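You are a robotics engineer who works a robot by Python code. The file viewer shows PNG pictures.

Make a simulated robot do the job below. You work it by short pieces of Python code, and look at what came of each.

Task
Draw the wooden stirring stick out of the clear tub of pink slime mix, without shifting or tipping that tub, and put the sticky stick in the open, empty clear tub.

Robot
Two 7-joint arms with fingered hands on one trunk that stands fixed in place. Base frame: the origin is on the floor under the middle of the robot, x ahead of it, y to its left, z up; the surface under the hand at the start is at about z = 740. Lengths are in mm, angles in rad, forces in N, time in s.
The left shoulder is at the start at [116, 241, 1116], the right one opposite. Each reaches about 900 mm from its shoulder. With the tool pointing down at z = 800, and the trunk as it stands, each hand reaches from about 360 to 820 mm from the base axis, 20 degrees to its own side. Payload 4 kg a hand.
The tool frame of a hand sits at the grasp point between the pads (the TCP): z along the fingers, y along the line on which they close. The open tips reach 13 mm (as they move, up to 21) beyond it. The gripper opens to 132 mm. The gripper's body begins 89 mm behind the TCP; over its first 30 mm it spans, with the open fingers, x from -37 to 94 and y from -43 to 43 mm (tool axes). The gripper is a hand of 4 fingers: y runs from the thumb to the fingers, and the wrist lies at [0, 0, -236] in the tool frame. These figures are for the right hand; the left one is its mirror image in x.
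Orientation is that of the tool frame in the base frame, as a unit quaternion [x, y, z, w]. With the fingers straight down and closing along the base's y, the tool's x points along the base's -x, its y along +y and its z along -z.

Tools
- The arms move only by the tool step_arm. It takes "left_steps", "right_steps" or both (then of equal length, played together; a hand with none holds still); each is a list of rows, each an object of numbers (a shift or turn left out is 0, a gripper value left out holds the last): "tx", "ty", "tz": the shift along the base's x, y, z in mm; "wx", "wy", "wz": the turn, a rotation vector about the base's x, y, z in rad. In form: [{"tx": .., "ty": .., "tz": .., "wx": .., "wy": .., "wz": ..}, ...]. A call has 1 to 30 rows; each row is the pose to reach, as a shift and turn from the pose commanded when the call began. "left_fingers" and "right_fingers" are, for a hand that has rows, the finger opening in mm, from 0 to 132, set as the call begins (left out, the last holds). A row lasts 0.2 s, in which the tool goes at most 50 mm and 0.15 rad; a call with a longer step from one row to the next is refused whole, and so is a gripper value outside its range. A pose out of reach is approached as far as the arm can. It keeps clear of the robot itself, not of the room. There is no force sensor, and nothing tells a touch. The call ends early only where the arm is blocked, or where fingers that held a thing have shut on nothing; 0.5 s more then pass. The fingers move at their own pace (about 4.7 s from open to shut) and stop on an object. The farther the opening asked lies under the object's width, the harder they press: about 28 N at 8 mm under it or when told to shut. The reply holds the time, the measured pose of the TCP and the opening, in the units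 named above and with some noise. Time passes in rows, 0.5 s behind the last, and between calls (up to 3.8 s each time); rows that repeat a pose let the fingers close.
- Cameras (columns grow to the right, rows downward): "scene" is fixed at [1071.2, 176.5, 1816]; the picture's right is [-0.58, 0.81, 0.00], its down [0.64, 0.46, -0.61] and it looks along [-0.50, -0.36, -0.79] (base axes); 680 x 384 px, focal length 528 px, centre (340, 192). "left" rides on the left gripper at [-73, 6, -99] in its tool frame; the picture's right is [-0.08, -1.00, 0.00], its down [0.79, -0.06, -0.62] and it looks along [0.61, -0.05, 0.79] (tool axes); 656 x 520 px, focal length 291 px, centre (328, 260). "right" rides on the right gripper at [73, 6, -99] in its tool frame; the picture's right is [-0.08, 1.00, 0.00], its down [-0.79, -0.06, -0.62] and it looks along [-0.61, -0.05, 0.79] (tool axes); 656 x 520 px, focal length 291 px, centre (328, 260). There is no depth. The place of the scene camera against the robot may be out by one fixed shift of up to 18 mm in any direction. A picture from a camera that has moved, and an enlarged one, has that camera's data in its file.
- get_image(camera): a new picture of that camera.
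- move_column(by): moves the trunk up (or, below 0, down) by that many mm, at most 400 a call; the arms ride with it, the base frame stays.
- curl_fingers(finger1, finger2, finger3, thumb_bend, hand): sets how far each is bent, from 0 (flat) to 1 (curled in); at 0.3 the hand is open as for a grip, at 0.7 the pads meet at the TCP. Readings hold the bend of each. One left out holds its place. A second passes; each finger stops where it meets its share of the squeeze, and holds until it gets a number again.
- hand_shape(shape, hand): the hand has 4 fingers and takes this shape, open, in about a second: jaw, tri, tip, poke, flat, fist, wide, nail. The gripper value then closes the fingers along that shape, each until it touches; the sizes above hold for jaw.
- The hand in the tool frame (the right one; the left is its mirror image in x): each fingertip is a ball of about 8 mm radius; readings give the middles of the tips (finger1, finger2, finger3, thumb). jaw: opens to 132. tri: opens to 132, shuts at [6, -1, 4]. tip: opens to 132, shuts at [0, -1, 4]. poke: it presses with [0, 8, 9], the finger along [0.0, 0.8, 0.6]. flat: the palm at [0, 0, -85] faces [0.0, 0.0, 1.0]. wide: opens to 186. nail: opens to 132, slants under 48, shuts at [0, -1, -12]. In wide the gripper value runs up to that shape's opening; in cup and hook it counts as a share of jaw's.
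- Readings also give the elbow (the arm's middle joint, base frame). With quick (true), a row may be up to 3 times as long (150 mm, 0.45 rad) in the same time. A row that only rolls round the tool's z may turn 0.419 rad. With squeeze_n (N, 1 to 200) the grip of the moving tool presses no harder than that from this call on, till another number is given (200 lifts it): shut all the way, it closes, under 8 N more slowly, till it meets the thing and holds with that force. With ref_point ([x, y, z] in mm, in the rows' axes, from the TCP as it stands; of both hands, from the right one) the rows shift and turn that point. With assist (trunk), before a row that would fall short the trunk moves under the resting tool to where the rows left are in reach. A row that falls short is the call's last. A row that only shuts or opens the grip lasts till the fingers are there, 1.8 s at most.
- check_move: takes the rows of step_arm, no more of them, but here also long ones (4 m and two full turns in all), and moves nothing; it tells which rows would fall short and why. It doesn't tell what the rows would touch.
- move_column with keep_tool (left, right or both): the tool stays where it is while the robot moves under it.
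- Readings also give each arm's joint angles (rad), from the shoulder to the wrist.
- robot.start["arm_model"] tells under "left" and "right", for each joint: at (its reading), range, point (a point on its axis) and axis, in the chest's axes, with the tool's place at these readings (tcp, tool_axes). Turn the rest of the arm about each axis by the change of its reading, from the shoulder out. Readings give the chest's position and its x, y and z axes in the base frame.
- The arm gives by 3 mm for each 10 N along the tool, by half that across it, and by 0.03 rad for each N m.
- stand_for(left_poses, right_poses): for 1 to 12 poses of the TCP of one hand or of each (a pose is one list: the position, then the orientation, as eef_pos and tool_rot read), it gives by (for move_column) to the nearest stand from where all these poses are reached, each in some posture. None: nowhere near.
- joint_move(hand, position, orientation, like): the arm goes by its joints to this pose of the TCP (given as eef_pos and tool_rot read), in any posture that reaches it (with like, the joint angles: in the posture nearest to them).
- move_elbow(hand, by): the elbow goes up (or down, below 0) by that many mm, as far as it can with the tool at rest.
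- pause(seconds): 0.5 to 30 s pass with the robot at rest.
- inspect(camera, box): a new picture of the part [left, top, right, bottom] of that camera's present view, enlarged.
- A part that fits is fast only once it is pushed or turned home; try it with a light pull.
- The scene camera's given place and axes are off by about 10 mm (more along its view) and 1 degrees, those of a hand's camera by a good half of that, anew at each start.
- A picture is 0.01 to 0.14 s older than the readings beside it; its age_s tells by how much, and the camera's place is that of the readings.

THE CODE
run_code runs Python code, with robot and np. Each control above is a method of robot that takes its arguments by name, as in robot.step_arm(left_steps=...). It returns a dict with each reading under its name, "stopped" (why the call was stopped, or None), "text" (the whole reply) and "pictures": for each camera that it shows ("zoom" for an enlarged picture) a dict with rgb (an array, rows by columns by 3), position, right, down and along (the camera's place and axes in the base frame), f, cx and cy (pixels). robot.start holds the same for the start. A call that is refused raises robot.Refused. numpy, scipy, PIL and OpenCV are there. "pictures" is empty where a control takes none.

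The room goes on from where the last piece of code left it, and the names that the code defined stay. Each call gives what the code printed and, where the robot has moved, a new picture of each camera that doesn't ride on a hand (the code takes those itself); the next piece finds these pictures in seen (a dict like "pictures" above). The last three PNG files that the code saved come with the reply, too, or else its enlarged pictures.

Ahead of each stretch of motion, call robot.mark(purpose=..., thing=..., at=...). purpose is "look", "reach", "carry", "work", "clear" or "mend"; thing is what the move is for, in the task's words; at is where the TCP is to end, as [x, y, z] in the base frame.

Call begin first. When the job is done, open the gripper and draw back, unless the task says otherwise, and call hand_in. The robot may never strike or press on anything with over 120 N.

Request:
begin()

```text
The code runs in /workdir/runs/start0.
time_s: 0.0
left_eef_pos: [461.1, 26.5, 1093.7]
left_tool_rot: [-0.001, 1.0, 0.0, 0.0]
left_width: 132.1
left_shape: jaw
left_bend: [0.3, 0.3, 0.3, 0.3]
left_fingertips: [[-22.9, 73.6, 5.2], [0.1, 74.5, 5.1], [22.6, 73.5, 4.8], [0.0, -76.6, 3.5]]
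left_joint angles: [2.567, 0.349, 1.358, 1.799, 2.255, 1.494, -0.222]
left_elbow: [366.7, 328.1, 1333.2]
right_eef_pos: [464.5, -447.4, 1103.1]
right_tool_rot: [0.0, 1.0, 0.001, 0.0]
right_width: 131.9
right_shape: jaw
right_bend: [0.3, 0.3, 0.3, 0.3]
right_fingertips: [[23.2, 74.3, 5.2], [-0.1, 73.7, 5.2], [-22.3, 73.9, 5.0], [0.1, -74.2, 3.9]]
right_joint angles: [2.96, 1.248, 0.883, 1.782, 1.963, 1.901, 2.053]
right_elbow: [190.8, -561.5, 1228.2]
trunk travel left (down, up): [-132.0, 219.0]
chest position: [96.3, 0.2, 1121.1]
chest axes: [[0.9668, 0.0002, -0.2556], [-0.0002, 1.0, 0.0], [0.2556, 0.0001, 0.9668]]
at 0 s; pictures: scene
```

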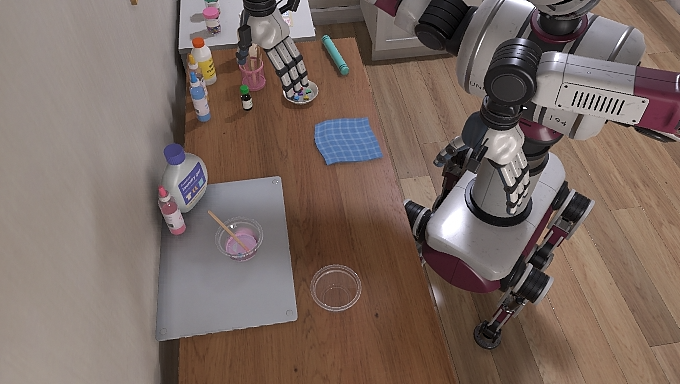

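```python
import numpy as np
from PIL import Image
print(robot.start.keys())
print(robot.start['arm_model'])
r=robot.inspect(camera='scene',box=[190,190,290,280]); z1=r['pictures']['zoom']
print({k:v for k,v in z1.items() if k!='rgb'}, z1['rgb'].shape)
Image.fromarray(z1['rgb']).save('z1.png')
L=robot.get_image(camera='left')['pictures']['left']; R=robot.get_image(camera='right')['pictures']['right']
Image.fromarray(L['rgb']).save('l.png');Image.fromarray(R['rgb']).save('r.png')
print({k:v for k,v in L.items() if k!='rgb'})
print({k:v for k,v in R.items() if k!='rgb'})
```

```text
dict_keys(['stopped', 'text', 'time_s', 'left_eef_pos', 'left_tool_rot', 'left_width', 'left_shape', 'left_bend', 'left_fingertips', 'left_joint angles', 'left_elbow', 'right_eef_pos', 'right_tool_rot', 'right_width', 'right_shape', 'right_bend', 'right_fingertips', 'right_joint angles', 'right_elbow', 'trunk travel left (down, up)', 'chest position', 'chest axes', 'pictures', 'arm_model'])
{'left': {'at': [2.56703, 0.34854, 1.35856, 1.79943, 2.25566, 1.49418, -0.22218], 'range': [[-1.15192, 2.96706], [-0.40143, 2.56563], [-2.56563, 2.56563], [0.03491, 2.51327], [-2.86234, 2.86234], [-2.00713, 2.00713], [-3.00197, 3.00197]], 'point': [[20.0, 170.2, 0.0], [20.0, 241.2, 0.0], [72.6, 276.3, 81.2], [206.2, 330.4, 275.8], [247.5, 235.6, 298.6], [297.7, 26.2, 294.8], [311.8, 26.2, 241.7]], 'axis': [[0.0, -1.0, 0.0], [-0.8394, 0.0, 0.5435], [-0.5108, -0.3415, -0.789], [0.7815, 0.198, -0.5917], [-0.2331, 0.9723, 0.0174], [0.9426, 0.2215, 0.25], [-0.2564, 0.0, 0.9666]], 'slides': [False, False, False, False, False, False, False], 'tcp': [358.3, 26.2, 66.4], 'tool_axes': [[-0.9666, -0.0011, -0.2564], [-0.0011, 1.0, -0.0003], [0.2564, 0.0, -0.9666]]}, 'right': {'at': [2.96008, 1.24791, 0.88296, 1.78128,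 1.96402, 1.90084, 2.05198], 'range': [[-1.15192, 2.96706], [-0.40143, 2.56563], [-2.56563, 2.56563], [0.03491, 2.51327], [-2.86234, 2.86234], [-2.00713, 2.00713], [-3.00197, 3.00197]], 'point': [[20.0, -170.2, 0.0], [20.0, -241.2, 0.0], [25.9, -338.8, 32.1], [62.7, -559.2, 125.6], [143.0, -541.5, 192.2], [299.9, -447.1, 305.8], [313.9, -447.1, 252.6]], 'axis': [[0.0, -1.0, 0.0], [0.9836, 0.0, -0.1806], [0.0573, -0.9483, 0.3121], [-0.6512, 0.2015, 0.7317], [0.7281, 0.438, 0.5274], [-0.4474, 0.8864, -0.1185], [0.2553, -0.0004, -0.9669]], 'slides': [False, False, False, False, False, False, False], 'tcp': [360.2, -447.2, 77.2], 'tool_axes': [[-0.9669, 0.0, -0.2553], [0.0001, 1.0, -0.0004], [0.2553, -0.0004, -0.9669]]}}
{'position': array([1071.2,  176.5, 1816. ]), 'right': array([-0.5845,  0.8114,  0.    ]), 'down': array([ 0.6412,  0.4618, -0.6128]), 'along': array([-0.4973, -0.3582, -0.7902]), 'f': 2250.7, 'cx': 766.7, 'cy': 8.5, 'age_s': 0.068} (384, 680, 3)
{'position': array([ 531.1,   32.3, 1190.8]), 'right': array([ 0.0775, -0.997 , -0.0014]), 'down': array([-0.785 , -0.0619,  0.6164]), 'along': array([-0.6147, -0.0467, -0.7874]), 'f': 291.4, 'cx': 328.0, 'cy': 260.0, 'age_s': 0.042}
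{'position': array([ 391.4, -442. , 1203.2]), 'right': array([ 0.0785,  0.9969, -0.0015]), 'down': array([ 0.7857, -0.061 ,  0.6156]), 'along': array([ 0.6135, -0.0495, -0.7881]), 'f': 291.4, 'cx': 328.0, 'cy': 260.0, 'age_s': 0.035}
at 0 s; pictures: z1.png, l.png, r.png
```

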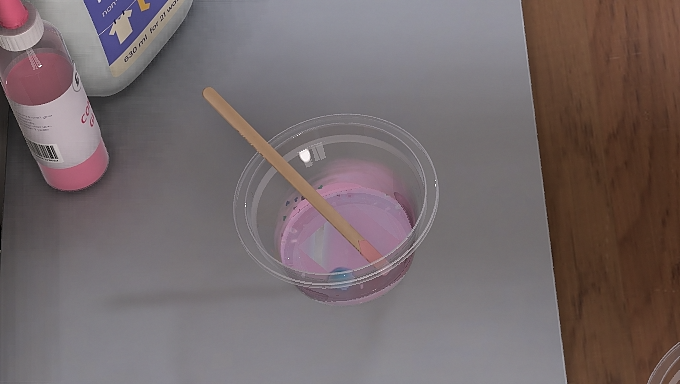

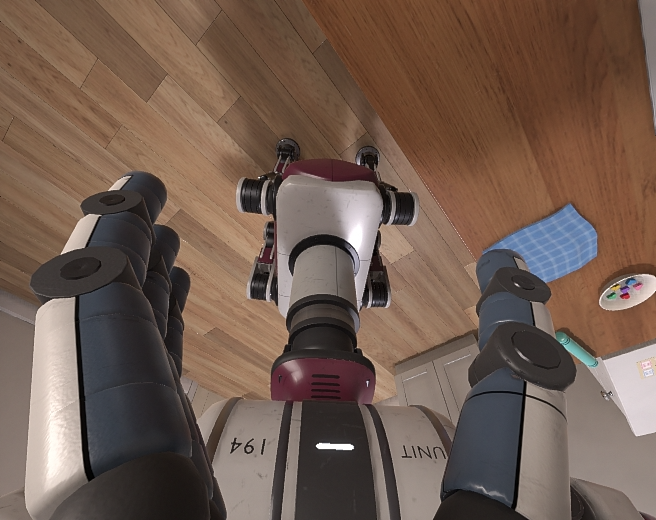

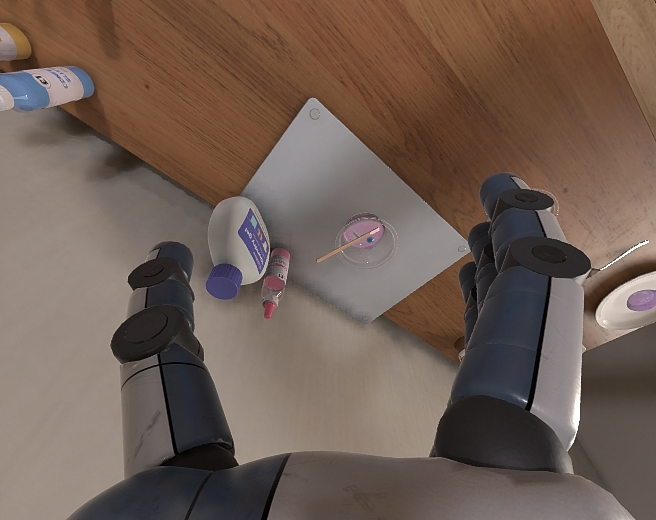

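```python
def zoom(cam,box,name):
    p=robot.inspect(camera=cam,box=box)['pictures']['zoom']
    Image.fromarray(p['rgb']).save(name)
    return p
def ray(p,u,v):
    d=p['along']+p['right']*(u-p['cx'])/p['f']+p['down']*(v-p['cy'])/p['f']
    return np.array(p['position'],float), d/np.linalg.norm(d)
def onz(p,u,v,z):
    o,d=ray(p,u,v); return o+d*(z-o[2])/d[2]
def proj(p,X):
    X=np.asarray(X,float)-p['position']; z=X@p['along']
    return np.stack([p['cx']+p['f']*(X@p['right'])/z,p['cy']+p['f']*(X@p['down'])/z],-1)
def tri(*rays):
    A=np.zeros((3,3));b=np.zeros(3)
    for o,d in rays:
        M=np.eye(3)-np.outer(d,d);A+=M;b+=M@o
    X=np.linalg.solve(A,b)
    return X,[np.linalg.norm((np.eye(3)-np.outer(d,d))@(X-o)) for o,d in rays]
np.set_printoptions(precision=3,suppress=True)
zr=zoom('right',[305,200,415,287],'zr.png')
zs=zoom('scene',[180,202,294,266],'zs.png')
ze=zoom('scene',[280,256,394,320],'ze.png')
S=robot.get_image(camera='scene')['pictures']['scene']
for n,uv in dict(tub=(241,250),empty=(336,293),matA=(281,177),matB=(297,320),matC=(157,340),e1=(361,40),e2=(458,380)).items(): print(n,onz(S,*uv,740))
```

```text
tub [ 673.335 -400.29   740.   ]
empty [ 632.4   -150.654  740.   ]
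matA [ 444.407 -466.901  740.   ]
matB [ 734.196 -181.386  740.   ]
matC [ 943.009 -393.996  740.   ]
e1 [-165.618 -628.309  740.   ]
e2 [644.973 163.583 740.   ]
at 0 s; pictures: zr.png, zs.png, ze.png
```

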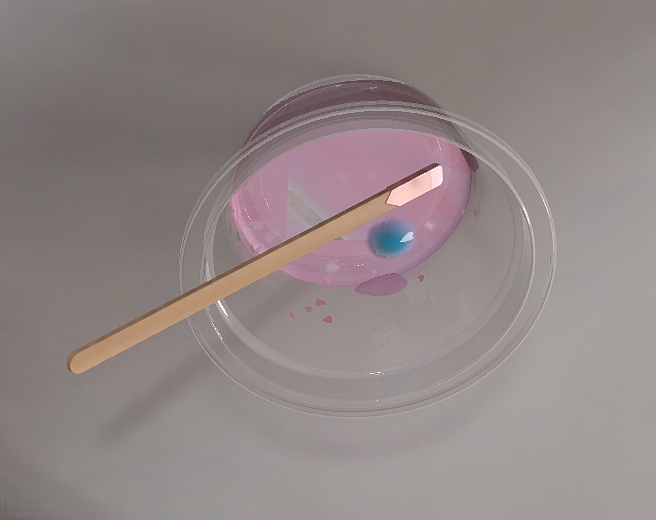

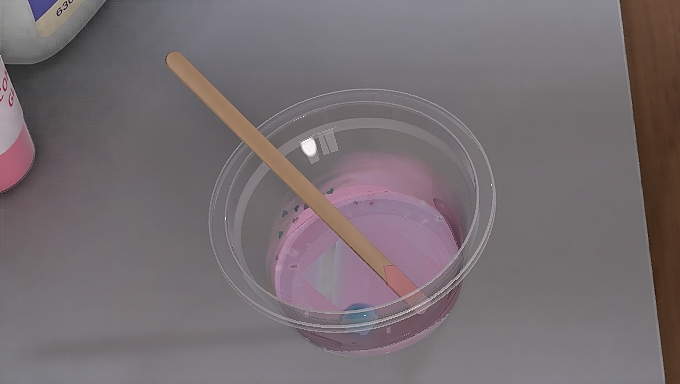

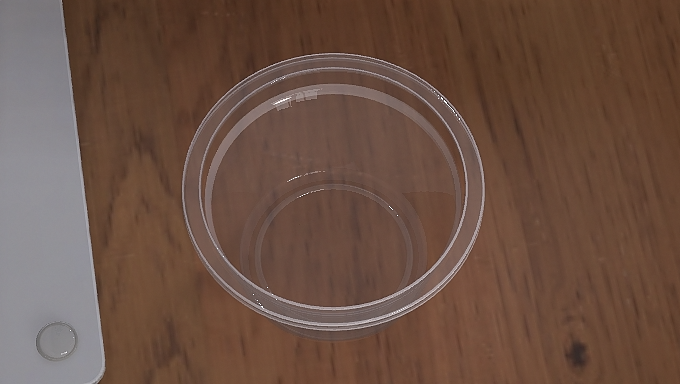

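```python
top,e=tri(ray(zs,170,55),ray(zr,69,366));print(top,e)
pk,e=tri(ray(zs,385,266),ray(zr,385,200));print(pk,e)
d=top-pk;print(np.linalg.norm(d),d/np.linalg.norm(d))
from scipy.optimize import least_squares
def fitcirc(p,pts,z):
    P=np.array([onz(p,u,v,z) for u,v in pts])[:,:2]
    f=lambda x:np.linalg.norm(P-x[:2],axis=1)-x[2]
    s=least_squares(f,[*P.mean(0),50]);return s.x,np.abs(s.fun).max()
rs=[(209,220),(360,89),(496,195),(345,333),(240,142),(460,122),(245,297),(470,272)]
rr=[(179,275),(370,101),(558,240),(365,417),(220,365),(510,363),(235,157),(500,143)]
re=[(183,195),(330,53),(485,190),(335,330),(225,93),(440,93),(230,290),(445,286)]
for z in (790,800,810,820,830):
    print(z,fitcirc(zs,rs,z),fitcirc(zr,rr,z),fitcirc(ze,re,z))
a=zoom('right',[280,80,390,167],'a.png')
b=zoom('scene',[224,150,338,214],'b.png')
c=zoom('right',[430,160,580,279],'c.png')
```

```text
[ 675.909 -481.395  837.114] [np.float64(2.334446329380157), np.float64(2.334446329380012)]
[ 673.447 -388.45   768.662] [np.float64(3.781348012724714), np.float64(3.781348012724918)]
115.45760365162475 [ 0.021 -0.805  0.593]
790 (array([ 667.231, -401.554,   55.642]), np.float64(1.2620808504747743)) (array([ 686.291, -398.453,   55.255]), np.float64(1.4051994494533773)) (array([ 641.524, -143.713,   55.17 ]), np.float64(0.6480027967758772))
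800 (array([ 671.169, -395.92 ,   55.1  ]), np.float64(1.2497798668970859)) (array([ 679.154, -399.507,   53.918]), np.float64(1.37119171805643)) (array([ 645.712, -140.592,   54.632]), np.float64(0.6416869811047832))
810 (array([ 675.106, -390.286,   54.557]), np.float64(1.2374788835102635)) (array([ 672.017, -400.561,   52.581]), np.float64(1.337183986685119)) (array([ 649.9  , -137.471,   54.095]), np.float64(0.6353711637672319))
820 (array([ 679.043, -384.652,   54.015]), np.float64(1.2251778997419223)) (array([ 664.88 , -401.615,   51.244]), np.float64(1.3031762549851535)) (array([ 654.088, -134.35 ,   53.557]), np.float64(0.6290553476542797))
830 (array([ 682.981, -379.018,   53.473]), np.float64(1.2128769166640225)) (array([ 657.744, -402.669,   49.906]), np.float64(1.2691685231226018)) (array([ 658.276, -131.229,   53.019]), np.float64(0.6227395302865588))
at 0 s; pictures: a.png, b.png, c.png
```

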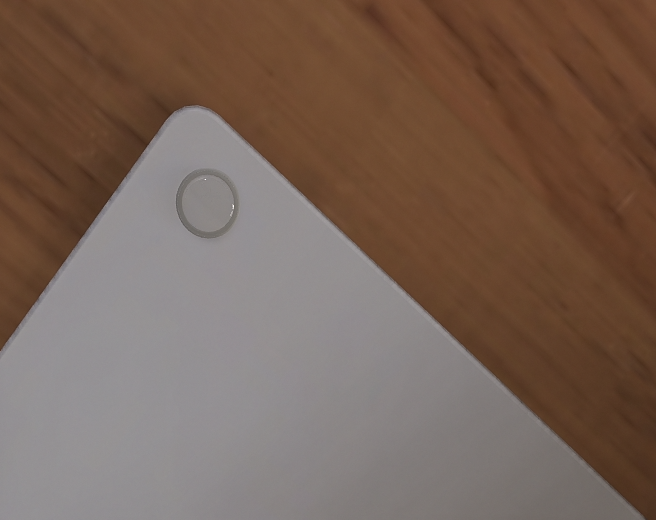

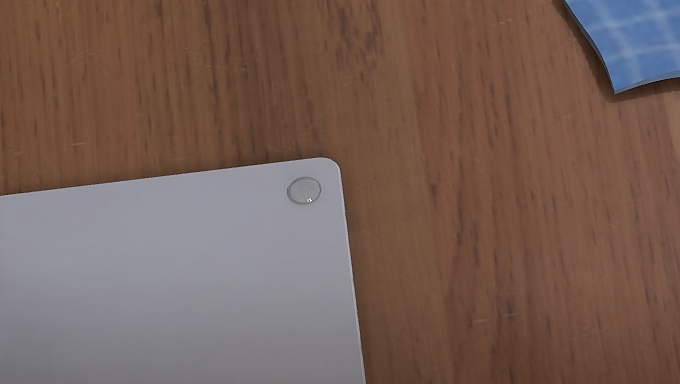

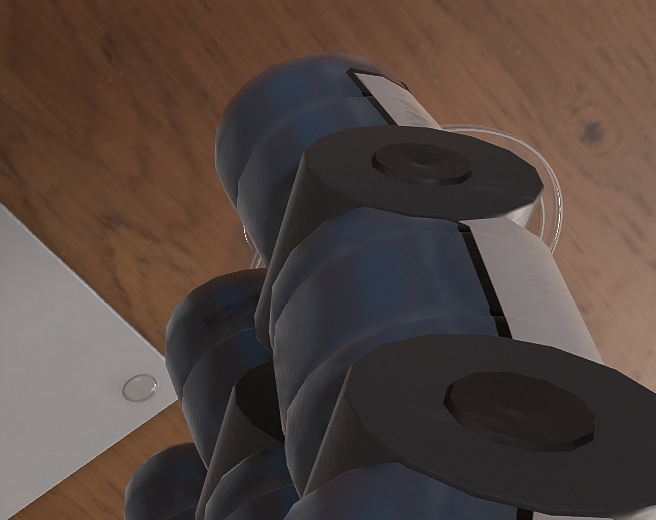

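```python
print('footA',tri(ray(a,207,203),ray(b,304,190)), onz(a,207,203,743), onz(b,304,190,743))
print('footB',tri(ray(c,140,388),ray(ze,56,341)), onz(c,140,388,743), onz(ze,56,341,743))
print('knot',tri(ray(c,592,132),ray(ze,577,353)), onz(c,592,132,740), onz(ze,577,353,740))
print('glue tip',tri(ray(R,267,317),ray(S,161,188)))
print('det cap',tri(ray(R,222,286),ray(S,173,152)))
g1=zoom('scene',[135,130,235,250],'g1.png')
g2=zoom('right',[195,185,345,325],'g2.png')
g3=zoom('scene',[420,20,590,230],'g3.png')
```

```text
footA (array([ 476.798, -464.512,  755.422]), [np.float64(4.6633610044691975), np.float64(4.6633610044690865)]) [ 482.065 -469.034  743.   ] [ 467.557 -467.775  743.   ]
footB (array([ 736.161, -207.019,  746.38 ]), [np.float64(5.086860979425622), np.float64(5.08686097942561)]) [ 742.21  -209.066  743.   ] [ 732.057 -204.112  743.   ]
knot (array([628.806, -51.757, 739.829]), [np.float64(7.117854332816359), np.float64(7.117854332816233)]) [633.301 -57.592 740.   ] [623.177 -47.261 740.   ]
glue tip (array([ 720.682, -559.734,  909.716]), [np.float64(1.0269266812634186), np.float64(1.0269266812636426)])
det cap (array([ 639.503, -600.547,  926.171]), [np.float64(0.5774751874361278), np.float64(0.5774751874365143)])
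at 0 s; pictures: g1.png, g2.png, g3.png
```

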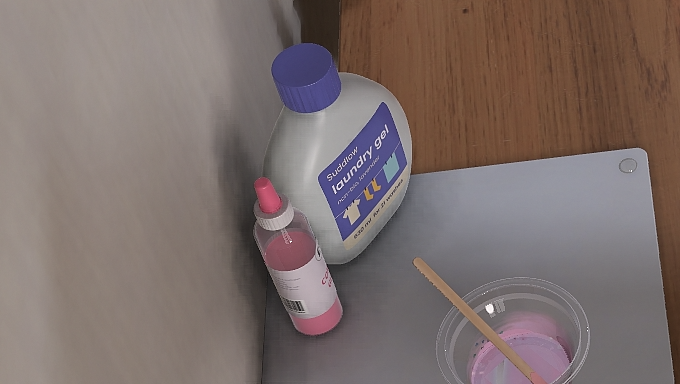

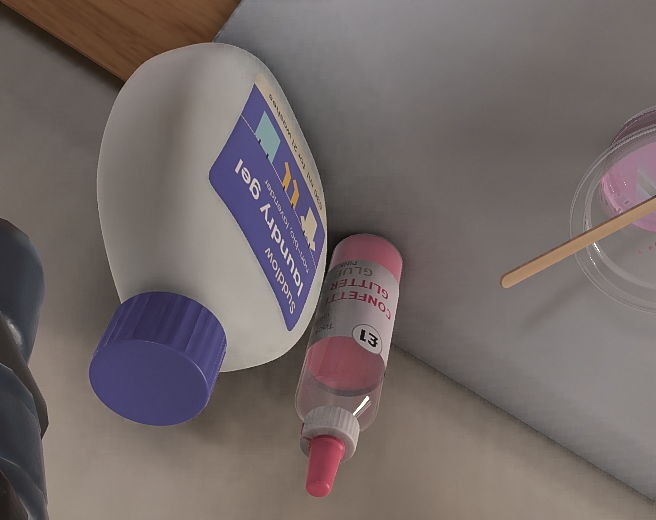

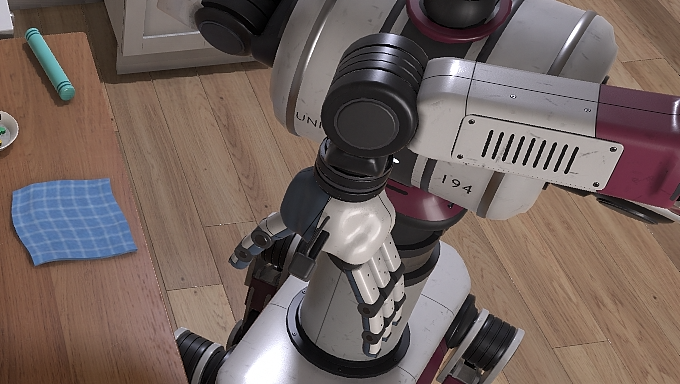

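```python
from scipy.spatial.transform import Rotation as Ro, Slerp
st=robot.start
def frame(y,z):
    z=np.array(z,float);z/=np.linalg.norm(z);y=np.array(y,float);y-=z*(y@z);y/=np.linalg.norm(y)
    return Ro.from_matrix(np.stack([np.cross(y,z),y,z],1))
def row(dp,w): return dict(tx=float(dp[0]),ty=float(dp[1]),tz=float(dp[2]),wx=float(w[0]),wy=float(w[1]),wz=float(w[2]))
p0=np.array(st['right_eef_pos']);R0=Ro.from_quat(st['right_tool_rot'])
RA=frame([1,0,0],[0,0,-1]); RB=frame([-1,-0.02,0],[0.012,-0.55,-0.835])
for nm,Rr in (('A',RA),('B',RB)):
    w=(Rr*R0.inv()).as_rotvec()
    pts=[[676,-427,884],[676,-468,828],[676,-500,890],[648,-212,920],[648,-212,826]]
    print(nm,w,robot.check_move(right_steps=[row(np.array(p)-p0,w) for p in pts])['text'])
n=np.array([0.70,-0.715,0])
for uv in [(60,112),(130,155),(200,197),(300,280),(372,322),(440,355)]: print(onz(R,*uv,742),onz(R,*uv,742)@n)
print('glue base',onz(g2,368,262,745),onz(g1,318,315,745))
```

```text
A [-0.002  0.002 -1.571] right hand would fall short: row 4, 5 (row 4: joint 5, 7 at its end (1 is at the shoulder); short by 194.0 mm and 0.0 rad; another posture of the arm reaches the last pose; with assist the robot looks for a place from which the rows are in reach)
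right fingertips at the last pose, as now bent (base frame): [[722.0, -189.0, 821.0], [722.0, -212.0, 821.0], [722.0, -235.0, 821.0], [573.0, -212.0, 823.0]]
B [-0.464  0.451  1.542] every row is in reach
right fingertips at the last pose, as now bent (base frame): [[574.0, -235.0, 835.0], [574.0, -216.0, 822.0], [574.0, -197.0, 810.0], [723.0, -212.0, 823.0]]
[ 451.076 -834.395  742.   ] 912.3454722484272
[ 518.048 -764.228  742.   ] 909.0572099980224
[ 596.391 -679.586  742.   ] 903.3772848558215
[ 799.521 -534.448  742.   ] 941.7950407923042
[ 947.44  -380.225  742.   ] 935.0687104759596
[1097.197 -195.884  742.   ] 908.0947259463352
glue base [ 729.734 -562.765  745.   ] [ 719.158 -563.571  745.   ]
at 0 s; pictures: scene
```

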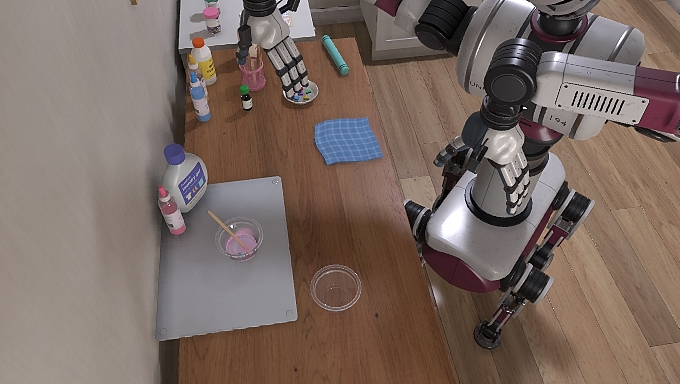

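```python
cmd_p=np.array(st['right_eef_pos'],float); cmd_R=Ro.from_quat(st['right_tool_rot'])
def play(P,Rs,**kw):
    global cmd_p,cmd_R,last
    rows=[row(p-cmd_p,(r*cmd_R.inv()).as_rotvec()) for p,r in zip(P,Rs)]
    last=robot.step_arm(right_steps=rows,**kw)
    cmd_p=np.array(P[-1],float);cmd_R=Rs[-1]
    print('stopped',last['stopped'],'cmd',cmd_p,'meas',last['right_eef_pos'],'rot err',(Ro.from_quat(last['right_tool_rot'])*cmd_R.inv()).as_rotvec(),'w',last['right_width'])
    print('tips',last['right_fingertips'],'q',last['right_joint angles'],'elbow',last['right_elbow'])
    return last
def ease(n): 
    t=np.arange(1,n+1)/n; return t*t*(3-2*t)
def goto(p,Rr,n,**kw):
    p=np.array(p,float); w=(Rr*cmd_R.inv()).as_rotvec()
    s=ease(n)
    return play([cmd_p+(p-cmd_p)*k for k in s],[Ro.from_rotvec(w*k)*cmd_R for k in s],**kw)
RB=frame([-1,-0.02,0],[0.012,-0.58,-0.815])
G=np.array([676,-468,827.])
pre=G-70*RB.apply([0,0,1])
robot.mark(purpose='reach',thing='wooden stirring stick',at=G.tolist())
r=robot.hand_shape(shape='tip',hand='right');print(r['right_fingertips'])
goto(pre,RB,18,right_fingers=36)
R2=robot.get_image(camera='right')['pictures']['right'];Image.fromarray(R2['rgb']).save('r2.png')
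print(proj(R2,[top,pk]))
```

```text
[[22.7, 101.3, -10.0], [-0.1, 73.7, 5.2], [-23.0, 101.0, -10.0], [-0.2, -75.7, 3.6]]
stopped None cmd [ 675.16  -427.416  884.028] meas [674.7, -426.9, 884.6] rot err [ 0.001  0.001 -0.001] w 35.6
tips [[22.0, 103.6, -11.4], [0.1, 26.2, 4.6], [-22.4, 102.9, -12.5], [0.2, -27.5, 4.1]] q [2.183, 0.574, 0.796, 1.312, 1.511, 1.468, 0.642] elbow [404.2, -409.8, 1199.4]
[[324.306 155.079]
 [337.141 294.802]]
at 5 s; pictures: scene, r2.png
```

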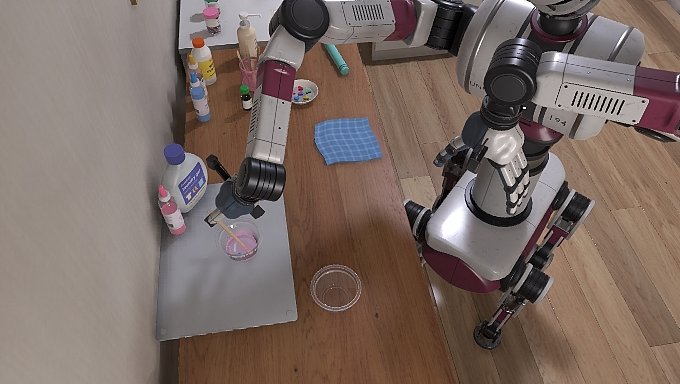

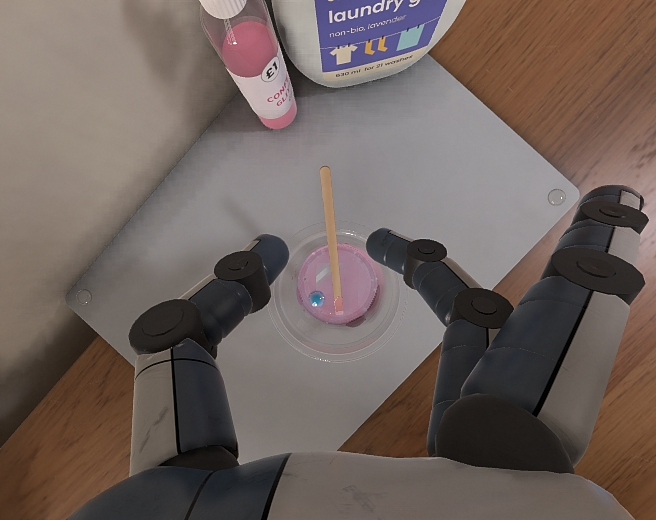

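```python
st2=last
z2=zoom('right',[255,150,405,269],'z2.png')
z3=zoom('right',[240,215,430,366],'z3.png')
z4=zoom('scene',[180,192,294,266],'z4.png')
Rt=Ro.from_quat(st2['right_tool_rot']);pt=np.array(st2['right_eef_pos'])
tips=pt+Rt.apply(st2['right_fingertips'])
print(tips);print(proj(z2,tips));print(proj(z3,tips));print(proj(z4,tips))
print({k:v for k,v in z2.items() if k!='rgb'})
```

```text
[[ 571.341 -440.216  906.659]
 [ 648.557 -430.15   880.914]
 [ 571.328 -403.385  881.83 ]
 [ 702.243 -428.909  881.369]]
[[1660.449  207.335]
 [ 578.187  394.805]
 [1398.994  636.297]
 [  40.215  431.789]]
[[1360.828  -60.433]
 [ 507.922   87.308]
 [1154.781  277.622]
 [  83.96   116.454]]
[[ 394.7   -110.747]
 [ 299.036   51.329]
 [ 465.79   -36.322]
 [ 212.137  136.016]]
{'position': array([ 668.6, -428.7, 1007.8]), 'right': array([-0.998,  0.045, -0.044]), 'down': array([0.043, 0.998, 0.049]), 'along': array([ 0.046,  0.047, -0.998]), 'f': 1273.1, 'cx': 319.3, 'cy': 480.7, 'age_s': 0.039}
at 5 s; pictures: z2.png, z3.png, z4.png
```

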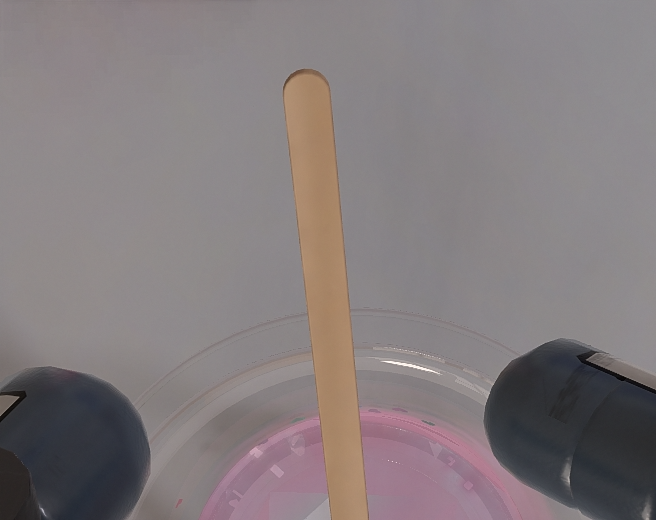

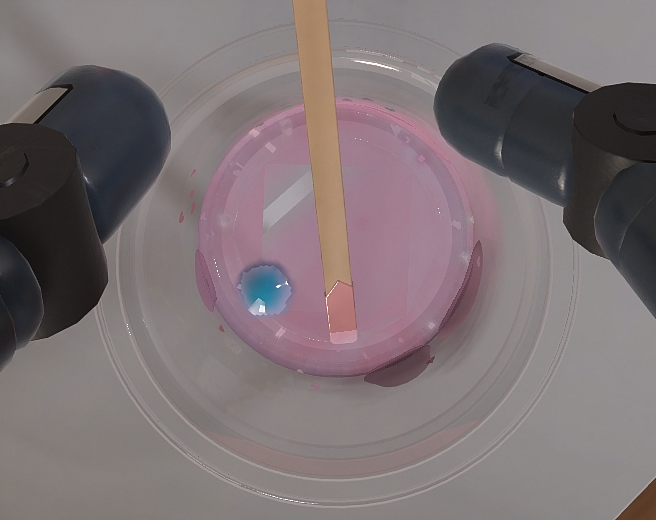

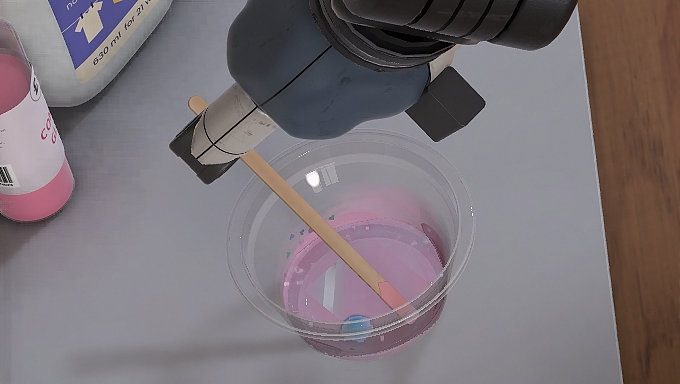

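```python
z5=zoom('right',[500,155,610,242],'z5.png')
z6=zoom('right',[40,255,150,342],'z6.png')
z7=zoom('scene',[130,295,244,359],'z7.png')
```

```text
at 5 s; pictures: z5.png, z6.png, z7.png
```

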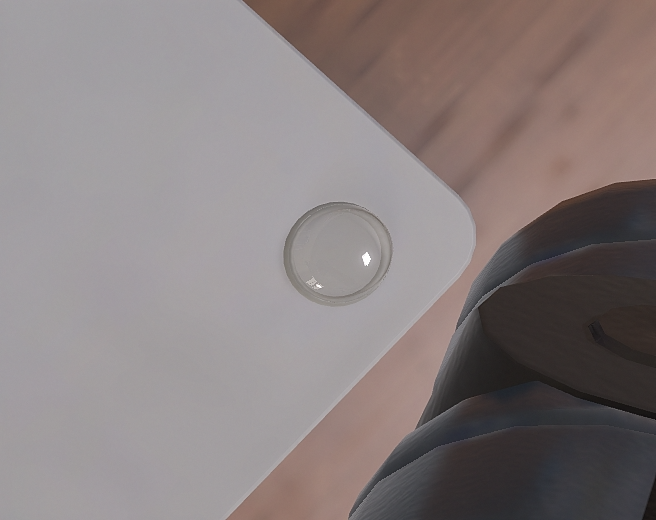

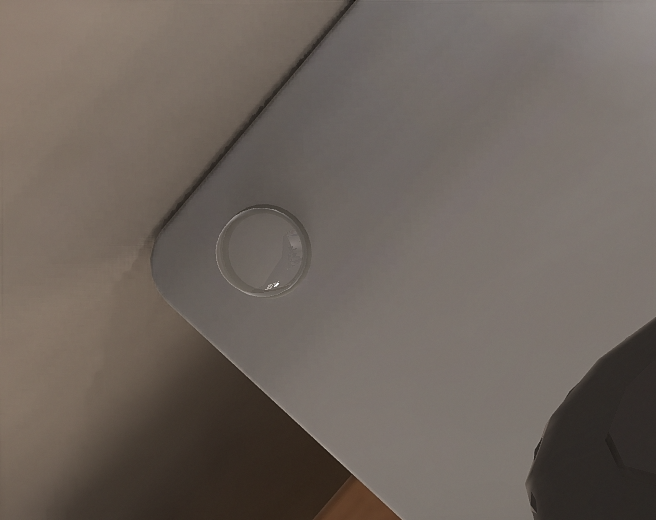

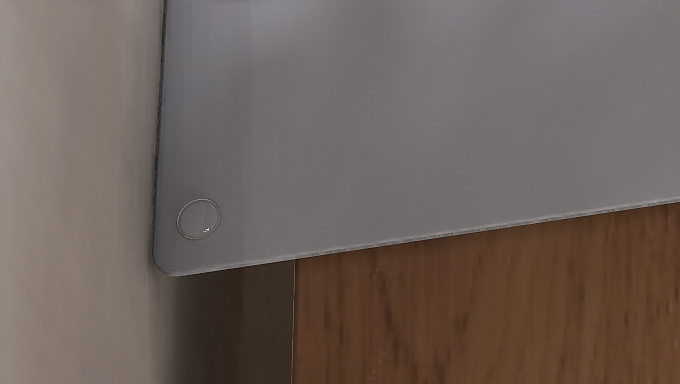

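```python
def corr(p,e):
    B=np.stack([p['right'],p['down'],p['along']],1)
    B2=B@Ro.from_rotvec(e[3:]).as_matrix()
    q=dict(p);q['position']=p['position']+B@e[:3];q['right'],q['down'],q['along']=B2.T
    return q
obs={'top':[('s',zs,170,55),('h',zr,69,366),('h',z2,306,72)],
 'pk':[('s',zs,385,266),('h',zr,385,200),('h',z3,338,280)],
 'A':[('h',a,207,204),('s',b,304,190),('h',z5,339,252)],
 'B':[('h',c,140,388),('s',ze,56,341)],
 'C':[('h',z6,262,251),('s',z7,198,219)],
 'knot':[('h',c,592,132),('s',ze,577,353)],
 'blue':[('h',zr,392,238),('h',z3,265,290),('s',zs,360,319)],
 'low':[('h',zr,441,174),('h',z3,343,343)]}
names=list(obs)
r3=[(350,19),(335,507),(580,270),(100,330),(200,462),(500,437),(200,70),(440,39)]
def rimres(p,pts,cx,cy,z,rad):
    P=np.array([onz(p,u,v,z) for u,v in pts]);return np.linalg.norm(P[:,:2]-[cx,cy],axis=1)-rad
def pres(p,u,v,X):
    dist=(X-p['position'])@p['along'];return (proj(p,X)-[u,v])*dist/p['f']
def res(x):
    E={'h':x[:6],'s':x[6:12]};out=[]
    out+=list(x[:6]/[4,4,7,.01,.01,.01]);out+=list(x[6:12]/[14,14,20,.018,.018,.018])
    for i,nm in enumerate(names):
        X=x[20+3*i:23+3*i]
        for k,p,u,v in obs[nm]: out+=list(pres(corr(p,E[k]),u,v,X)/0.8)
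    t=x[12:16];e=x[16:20]
    out+=list(rimres(corr(zs,E['s']),rs,*t)/1.5)+list(rimres(corr(zr,E['h']),rr,*t)/1.5)+list(rimres(corr(z3,E['h']),r3,*t)/1.5)
    out+=list(rimres(corr(ze,E['s']),re,*e)/1.5)+list(rimres(corr(c,E['h']),[(460,124),(563,195),(244,235),(530,143)],*e)/2)
    out+=[(e[3]-t[3])/1.5]
    pz=corr(z3,E['h']);yy=Rt.apply([0,1,0])
    f1=pres(pz,434,107,tips[1]-9*yy);f2=pres(pz,172,130,tips[3]+9*yy)
    out+=list((f1+f2)/2/[0.6,1.0])+[(f1[0]-f2[0])/1.5]
    out+=[(x[22+3*names.index('knot')]-740)/4]
    return np.array(out)
x0=np.r_[np.zeros(12),675,-398,806,53,648,-140,803,53,np.concatenate([tri(*[ray(p,u,v) for k,p,u,v in obs[nm]])[0] for nm in names])]
s=least_squares(res,x0,x_scale='jac');x=s.x;sd=np.sqrt(np.diag(np.linalg.inv(s.jac.T@s.jac)))
print('cost',s.cost,len(s.fun),np.abs(s.fun).max());print('hand',x[:6],sd[:6]);print('scene',x[6:12]);print('tub',x[12:16],sd[12:16]);print('empty',x[16:20],sd[16:20])
PT={nm:x[20+3*i:23+3*i] for i,nm in enumerate(names)}
for i,nm in enumerate(names):print(nm,PT[nm],sd[20+3*i:23+3*i],x0[20+3*i:23+3*i])
ax=PT['top']-PT['pk'];print(np.linalg.norm(ax),ax/np.linalg.norm(ax),np.linalg.norm(PT['top']-PT['low']))
Eh=x[:6];Es=x[6:12]
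```

```text
cost 12.441389478707041 93 1.8928294987228895
hand [-1.473 -0.931 -9.286  0.01   0.005 -0.005] [0.83  1.237 3.2   0.004 0.003 0.008]
scene [-10.503   6.304   9.394   0.005   0.004  -0.013]
tub [ 673.235 -397.438  796.408   54.423] [0.816 0.904 2.742 0.495]
empty [ 642.419 -147.303  789.434   54.966] [2.511 2.323 3.127 0.591]
top [ 676.918 -483.123  828.608] [0.902 1.032 2.808] [ 675.996 -479.094  837.155]
pk [ 672.307 -388.459  761.337] [0.857 0.958 2.918] [ 673.22  -387.998  769.142]
A [ 472.205 -468.877  744.044] [1.363 1.619 2.908] [ 478.459 -464.312  749.935]
B [ 732.447 -205.247  742.94 ] [2.301 1.791 3.194] [ 736.161 -207.019  746.38 ]
C [ 923.066 -392.993  741.333] [2.175 2.295 2.919] [ 920.579 -393.593  740.248]
knot [622.416 -51.51  739.388] [3.233 2.934 3.   ] [628.806 -51.757 739.829]
blue [ 692.232 -384.886  752.14 ] [0.913 0.996 2.982] [ 692.71  -384.639  759.86 ]
low [ 672.154 -369.453  748.353] [1.109 1.095 3.573] [ 672.169 -372.491  763.269]
116.22287711892888 [ 0.04  -0.814  0.579] 139.22816417596678
at 5 s; pictures: none, as the robot has not moved
```

```python
T0=np.array(st['right_eef_pos'])+R0.apply([[23,74,5.1],[0,74,5.1],[-22.7,74,5.1],[0,-75.4,3.8]])
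sil=[(c,T0[0],[(215,140),(222,110),(245,82),(280,62)]),(c,T0[1],[(165,340),(172,312),(195,287),(230,272)]),(c,T0[2],[(125,495),(133,470),(155,450)]),
(g2,T0[3],[(43,285),(37,250),(20,228)]),(z2,tips[1],[(484,420),(495,380),(520,354),(555,339),(495,458)]),(z2,tips[3],[(151,455),(140,412),(115,383),(70,368),(140,500)])]
def silres(e,rf,rt):
    out=[]
    for i,(p,X,pts) in enumerate(sil):
        q=corr(p,e)
        for u,v in pts:
            o,d=ray(q,u,v);out.append(np.linalg.norm(np.cross(X-o,d))-(rt if i in(3,5) else rf))
    return np.array(out)
s1=least_squares(lambda y:np.r_[silres(y[:6],y[6],y[7])/0.5,y[:6]/[4,4,10,.01,.01,.01]],np.r_[np.zeros(6),8,8],x_scale='jac')
print(s1.x,np.sqrt(np.diag(np.linalg.inv(s1.jac.T@s1.jac))),s1.fun)
s=least_squares(lambda y:np.r_[res(y[:-2]),silres(y[:6],y[-2],y[-1])/0.5],np.r_[x,8,8],x_scale='jac');x2=s.x;sd=np.sqrt(np.diag(np.linalg.inv(s.jac.T@s.jac)))
print(s.cost,x2[:6],sd[:6],x2[-2:]);print('tub',x2[12:16],'empty',x2[16:20])
PT={nm:x2[20+3*i:23+3*i] for i,nm in enumerate(names)}
for i,nm in enumerate(names):print(nm,PT[nm],sd[20+3*i:23+3*i])
Eh=x2[:6];Es=x2[6:12];ax=PT['top']-PT['pk'];ax/=np.linalg.norm(ax);print(ax)
```

```text
[ -1.773  -0.871 -10.56    0.007   0.013   0.008   8.044   9.573] [1.09  1.197 0.718 0.008 0.006 0.004 0.447 0.484] [ 0.356  0.798  0.573  0.137  0.235  0.364 -0.082 -0.648  0.151  0.191
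 -0.396 -1.339 -0.381  0.212 -0.643 -0.745 -0.491  0.525 -0.328  0.388
  0.384  0.391 -0.303  0.646 -0.443 -0.218 -1.056  0.712  1.327  0.814]
20.02689619283623 [ -0.992  -0.233 -11.      0.011   0.004   0.003] [0.563 0.477 0.668 0.003 0.002 0.004] [8.544 8.948]
tub [ 673.023 -396.896  797.676   54.533] empty [ 644.041 -145.623  790.98    55.082]
top [ 676.019 -482.843  829.882] [0.75  0.787 1.864]
pk [ 672.175 -387.857  762.535] [0.643 0.594 2.125]
A [ 471.249 -466.95   745.502] [0.97  0.988 1.744]
B [ 733.884 -204.365  744.413] [1.391 1.151 2.621]
C [ 923.61  -394.376  742.227] [1.73  1.271 1.936]
knot [624.803 -49.301 741.141] [1.788 1.887 2.588]
blue [ 692.171 -384.407  753.293] [0.686 0.609 2.201]
low [ 672.15  -368.803  749.578] [0.878 0.744 2.905]
[ 0.033 -0.815  0.578]
at 5 s; pictures: none, as the robot has not moved
```

```python
gp=PT['top']-22*ax
G=gp-RB.apply([0,-0.7,4.4]);print(gp,G)
robot.mark(purpose='reach',thing='wooden stirring stick',at=G.tolist())
st3=goto(G,RB,8,right_fingers=22)
R3=robot.get_image(camera='right')['pictures']['right'];Image.fromarray(R3['rgb']).save('r3.png')
y1=zoom('right',[255,180,405,299],'y1.png')
y2=zoom('right',[235,280,445,446],'y2.png')
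Rt3=Ro.from_quat(st3['right_tool_rot']);tips3=np.array(st3['right_eef_pos'])+Rt3.apply(st3['right_fingertips'])
print(tips3)
print(proj(corr(y1,Eh),[PT['top'],gp,tips3[1],tips3[3]]),proj(corr(y2,Eh),[PT['pk'],PT['low'],PT['blue']]))
```

```text
[ 675.293 -464.906  817.165] [ 674.54  -462.369  820.749]
stopped None cmd [ 674.54  -462.369  820.749] meas [673.1, -463.0, 821.2] rot err [0.004 0.002 0.003] w 21.0
tips [[23.5, 102.0, -12.8], [-0.2, 19.2, 4.9], [-23.1, 101.4, -12.4], [-0.1, -21.3, 4.2]] q [2.073, 0.602, 0.761, 1.25, 1.456, 1.347, 0.632] elbow [407.4, -419.1, 1167.4]
[[ 571.438 -477.182  845.36 ]
 [ 653.961 -466.109  817.11 ]
 [ 571.117 -439.345  818.151]
 [ 694.444 -464.845  817.681]]
[[292.826 127.947]
 [313.59  307.483]
 [508.369 287.996]
 [139.534 315.593]] [[327.312 261.697]
 [330.796 320.719]
 [240.05  263.037]]
at 7 s; pictures: scene, r3.png, y1.png, y2.png
```

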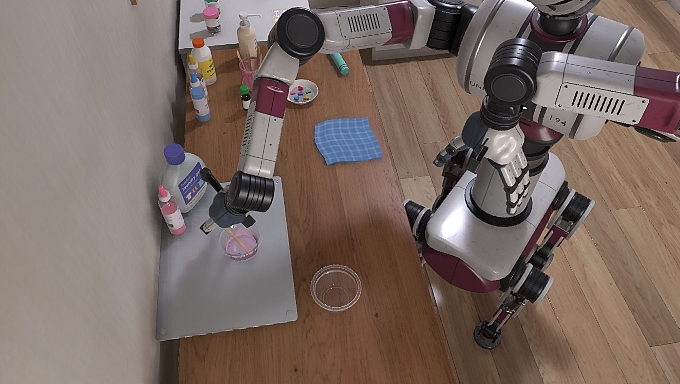

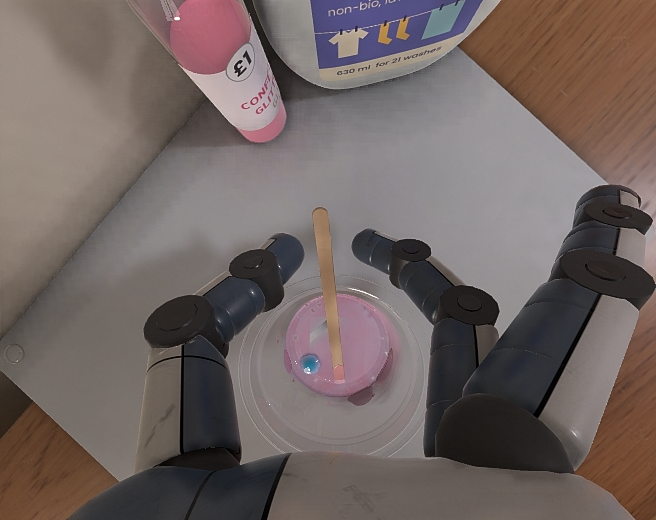

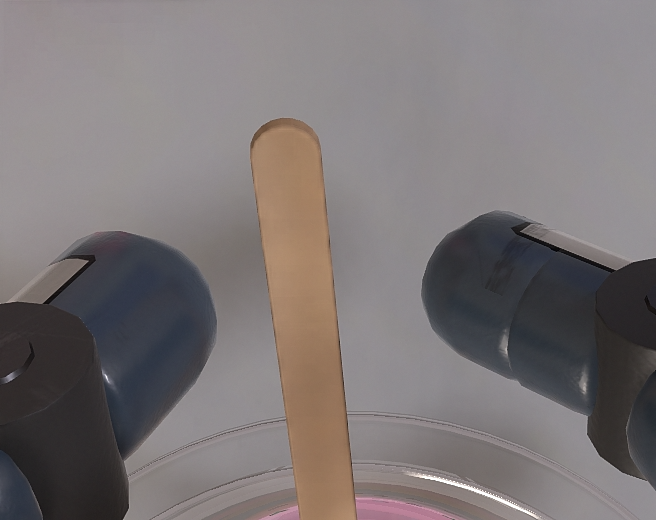

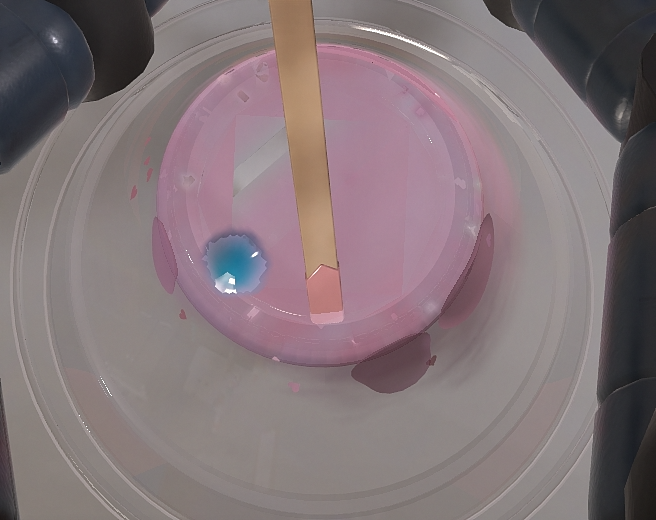

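```python
G2=G+[1.5,0,0]
st4=play([G2]*7,[RB]*7,right_fingers=0,squeeze_n=7)
print(st4['time_s'])
w1=zoom('right',[255,180,405,299],'w1.png')
w2=zoom('right',[235,280,445,446],'w2.png')
```

```text
stopped None cmd [ 676.04  -462.369  820.749] meas [675.6, -462.6, 821.1] rot err [0.005 0.001 0.003] w 2.7
tips [[23.3, 88.8, -1.5], [-0.7, 8.4, 4.9], [-23.0, 90.9, -1.1], [-0.3, -10.4, 3.9]] q [2.07, 0.599, 0.763, 1.243, 1.457, 1.347, 0.628] elbow [409.8, -417.5, 1164.0]
8.8
at 9 s; pictures: scene, w1.png, w2.png
```

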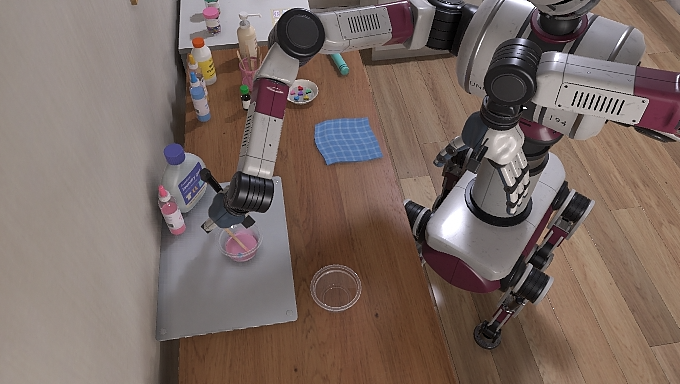

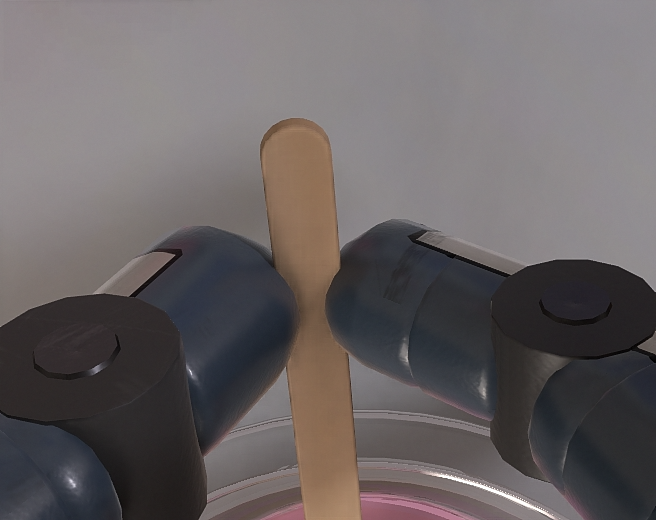

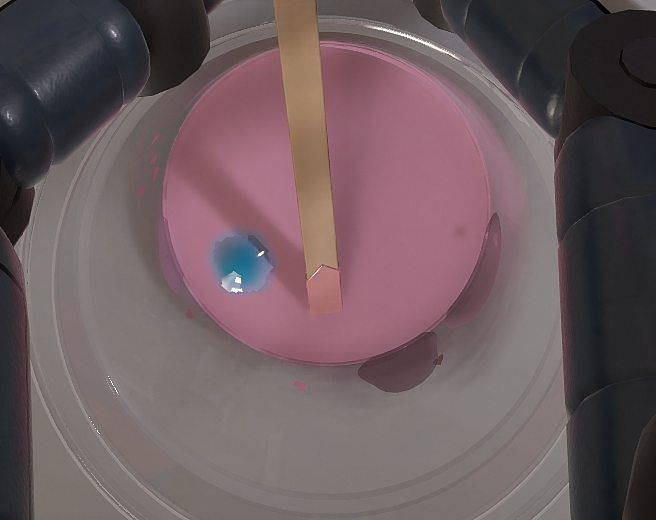

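```python
nrm=np.cross(ax,[1,0,0]);nrm/=np.linalg.norm(nrm);print(nrm)
D1=G2+24*ax+9*nrm
robot.mark(purpose='work',thing='wooden stirring stick',at=D1.tolist())
st5=goto(D1,RB,9)
v1=zoom('right',[255,180,405,299],'v1.png')
v2=zoom('right',[235,280,445,446],'v2.png')
v3=zoom('scene',[180,202,294,266],'v3.png')
print(proj(corr(v2,Eh),[PT['blue']]))
```

```text
[-0.     0.578  0.816]
stopped None cmd [ 676.832 -476.731  841.965] meas [676.4, -476.0, 842.1] rot err [0.005 0.001 0.003] w 2.7
tips [[22.8, 76.9, 4.4], [-0.7, 8.4, 4.9], [-23.0, 78.0, 4.3], [-0.3, -10.4, 3.9]] q [2.11, 0.625, 0.761, 1.243, 1.464, 1.363, 0.583] elbow [401.2, -425.7, 1174.7]
[[261.464 287.534]]
at 11 s; pictures: scene, v1.png, v2.png, v3.png
```

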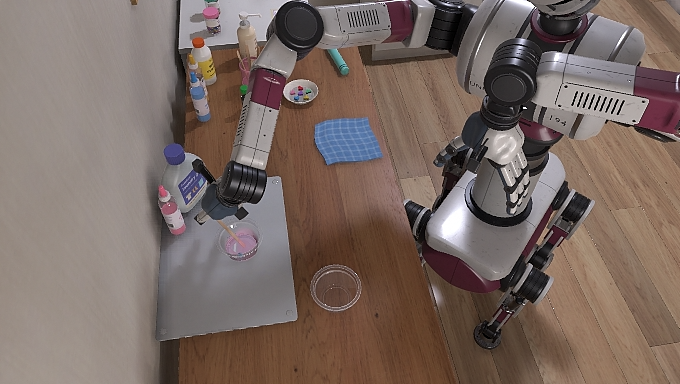

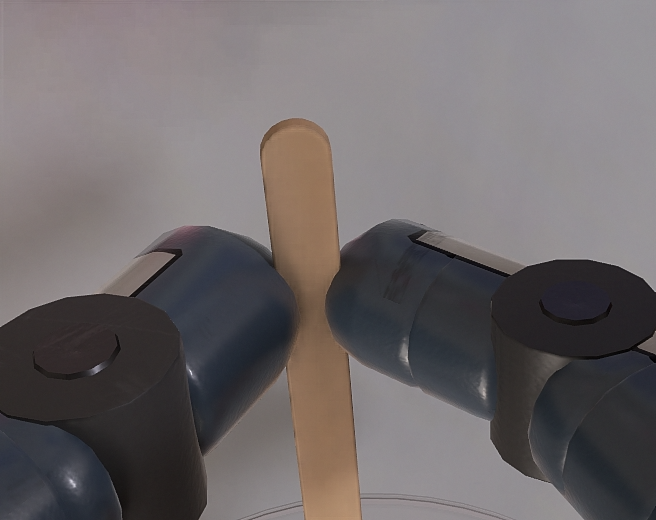

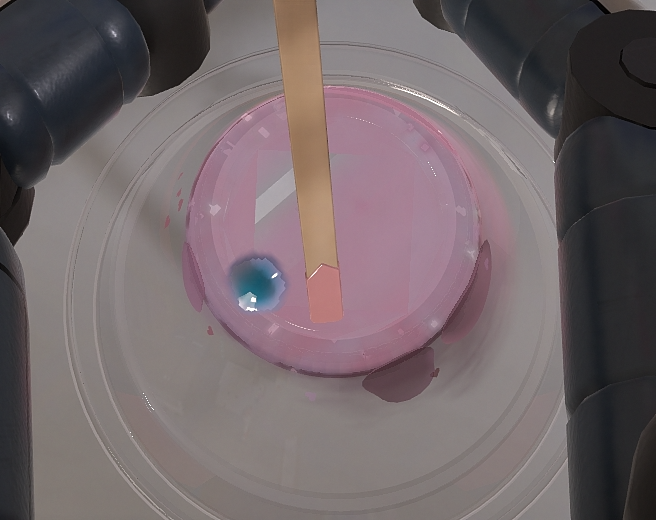

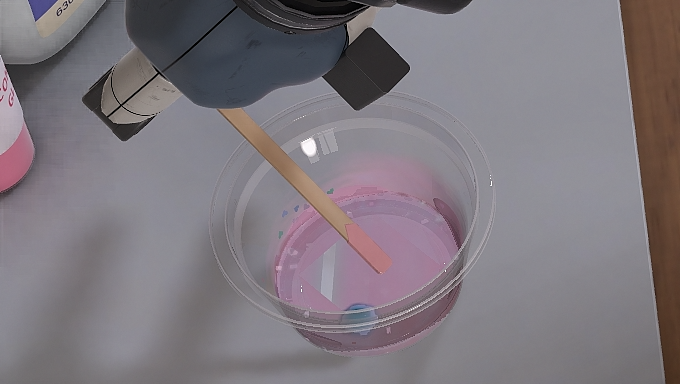

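```python
lowE,e=tri(ray(corr(v3,Es),385,269),ray(corr(v2,Eh),327,322));print(lowE,e,lowE-(D1-G2))
pkE,e=tri(ray(corr(v3,Es),346,225),ray(corr(v2,Eh),323,264));print(pkE,e,pkE-(D1-G2))
low_t=RB.inv().apply(lowE-D1);print(low_t, lowE-D1)
print(st5['right_bend'],st5['right_shape'],st4['right_bend'],st3['right_bend'])
print(st5['text'])
eb=[(256,255),(333,185),(413,250),(280,207),(388,205)]
for z in (738,741,744): print(z,fitcirc(corr(ze,Es),eb,z))
off=np.r_[x2[16:19]-x2[12:15]];print(off)
H=G2+off+[0,-6,85]
print(H,robot.check_move(right_steps=[row(p-cmd_p,np.zeros(3)) for p in (D1+[0,0,65],H,G2+off)])['text'])
```

```text
[ 675.817 -383.113  770.008] [np.float64(0.0022342634806770054), np.float64(0.002234263480801638)] [ 675.025 -368.751  748.792]
[ 675.453 -401.827  783.239] [np.float64(0.4861564985984663), np.float64(0.4861564985982969)] [ 674.661 -387.465  762.023]
[-117.998   -0.855    4.333] [ -1.015  93.618 -71.957]
[0.27, 0.7, 0.27, 0.69] tip [0.15, 0.7, 0.15, 0.69] [0.02, 0.63, 0.01, 0.63]
time_s: 10.9
left_eef_pos: [461.0, 26.5, 1093.7]
left_tool_rot: [-0.001, 1.0, 0.0, 0.0]
left_width: 132.1
left_shape: jaw
left_bend: [0.3, 0.3, 0.3, 0.3]
left_fingertips: [[-22.9, 73.6, 5.2], [0.1, 74.5, 5.1], [22.6, 73.5, 4.8], [0.0, -76.6, 3.5]]
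left_joint angles: [2.566, 0.349, 1.358, 1.799, 2.255, 1.494, -0.222]
left_elbow: [367.6, 333.0, 1335.3]
right_eef_pos: [676.4, -476.0, 842.1]
right_tool_rot: [0.682, -0.666, 0.216, 0.211]
right_width: 2.7
right_shape: tip
right_bend: [0.27, 0.7, 0.27, 0.69]
right_fingertips: [[22.8, 76.9, 4.4], [-0.7, 8.4, 4.9], [-23.0, 78.0, 4.3], [-0.3, -10.4, 3.9]]
right_joint angles: [2.11, 0.625, 0.761, 1.243, 1.464, 1.363, 0.583]
right_elbow: [401.2, -425.7, 1174.7]
right joints allow a turn about the tool's z of: [2.443, -3.491]
trunk travel left (down, up): [-132.0, 219.0]
chest position: [96.2, 0.2, 1121.2]
chest axes: [[0.9669, 0.0, -0.2551], [0.0, 1.0, 0.0], [0.2551, 0.0, 0.9669]]
738 (array([ 644.201, -144.401,   29.306]), np.float64(0.29398095497588983))
741 (array([ 645.422, -143.525,   29.224]), np.float64(0.2931573946307964))
744 (array([ 646.643, -142.649,   29.141]), np.float64(0.29233383443362726))
[-28.982 251.273  -6.696]
[ 647.058 -217.096  899.053] every row is in reach
right fingertips at the last pose, as now bent (base frame): [[570.0, -234.0, 825.0], [639.0, -214.0, 810.0], [569.0, -196.0, 798.0], [658.0, -213.0, 811.0]]
at 11 s; pictures: scene
```

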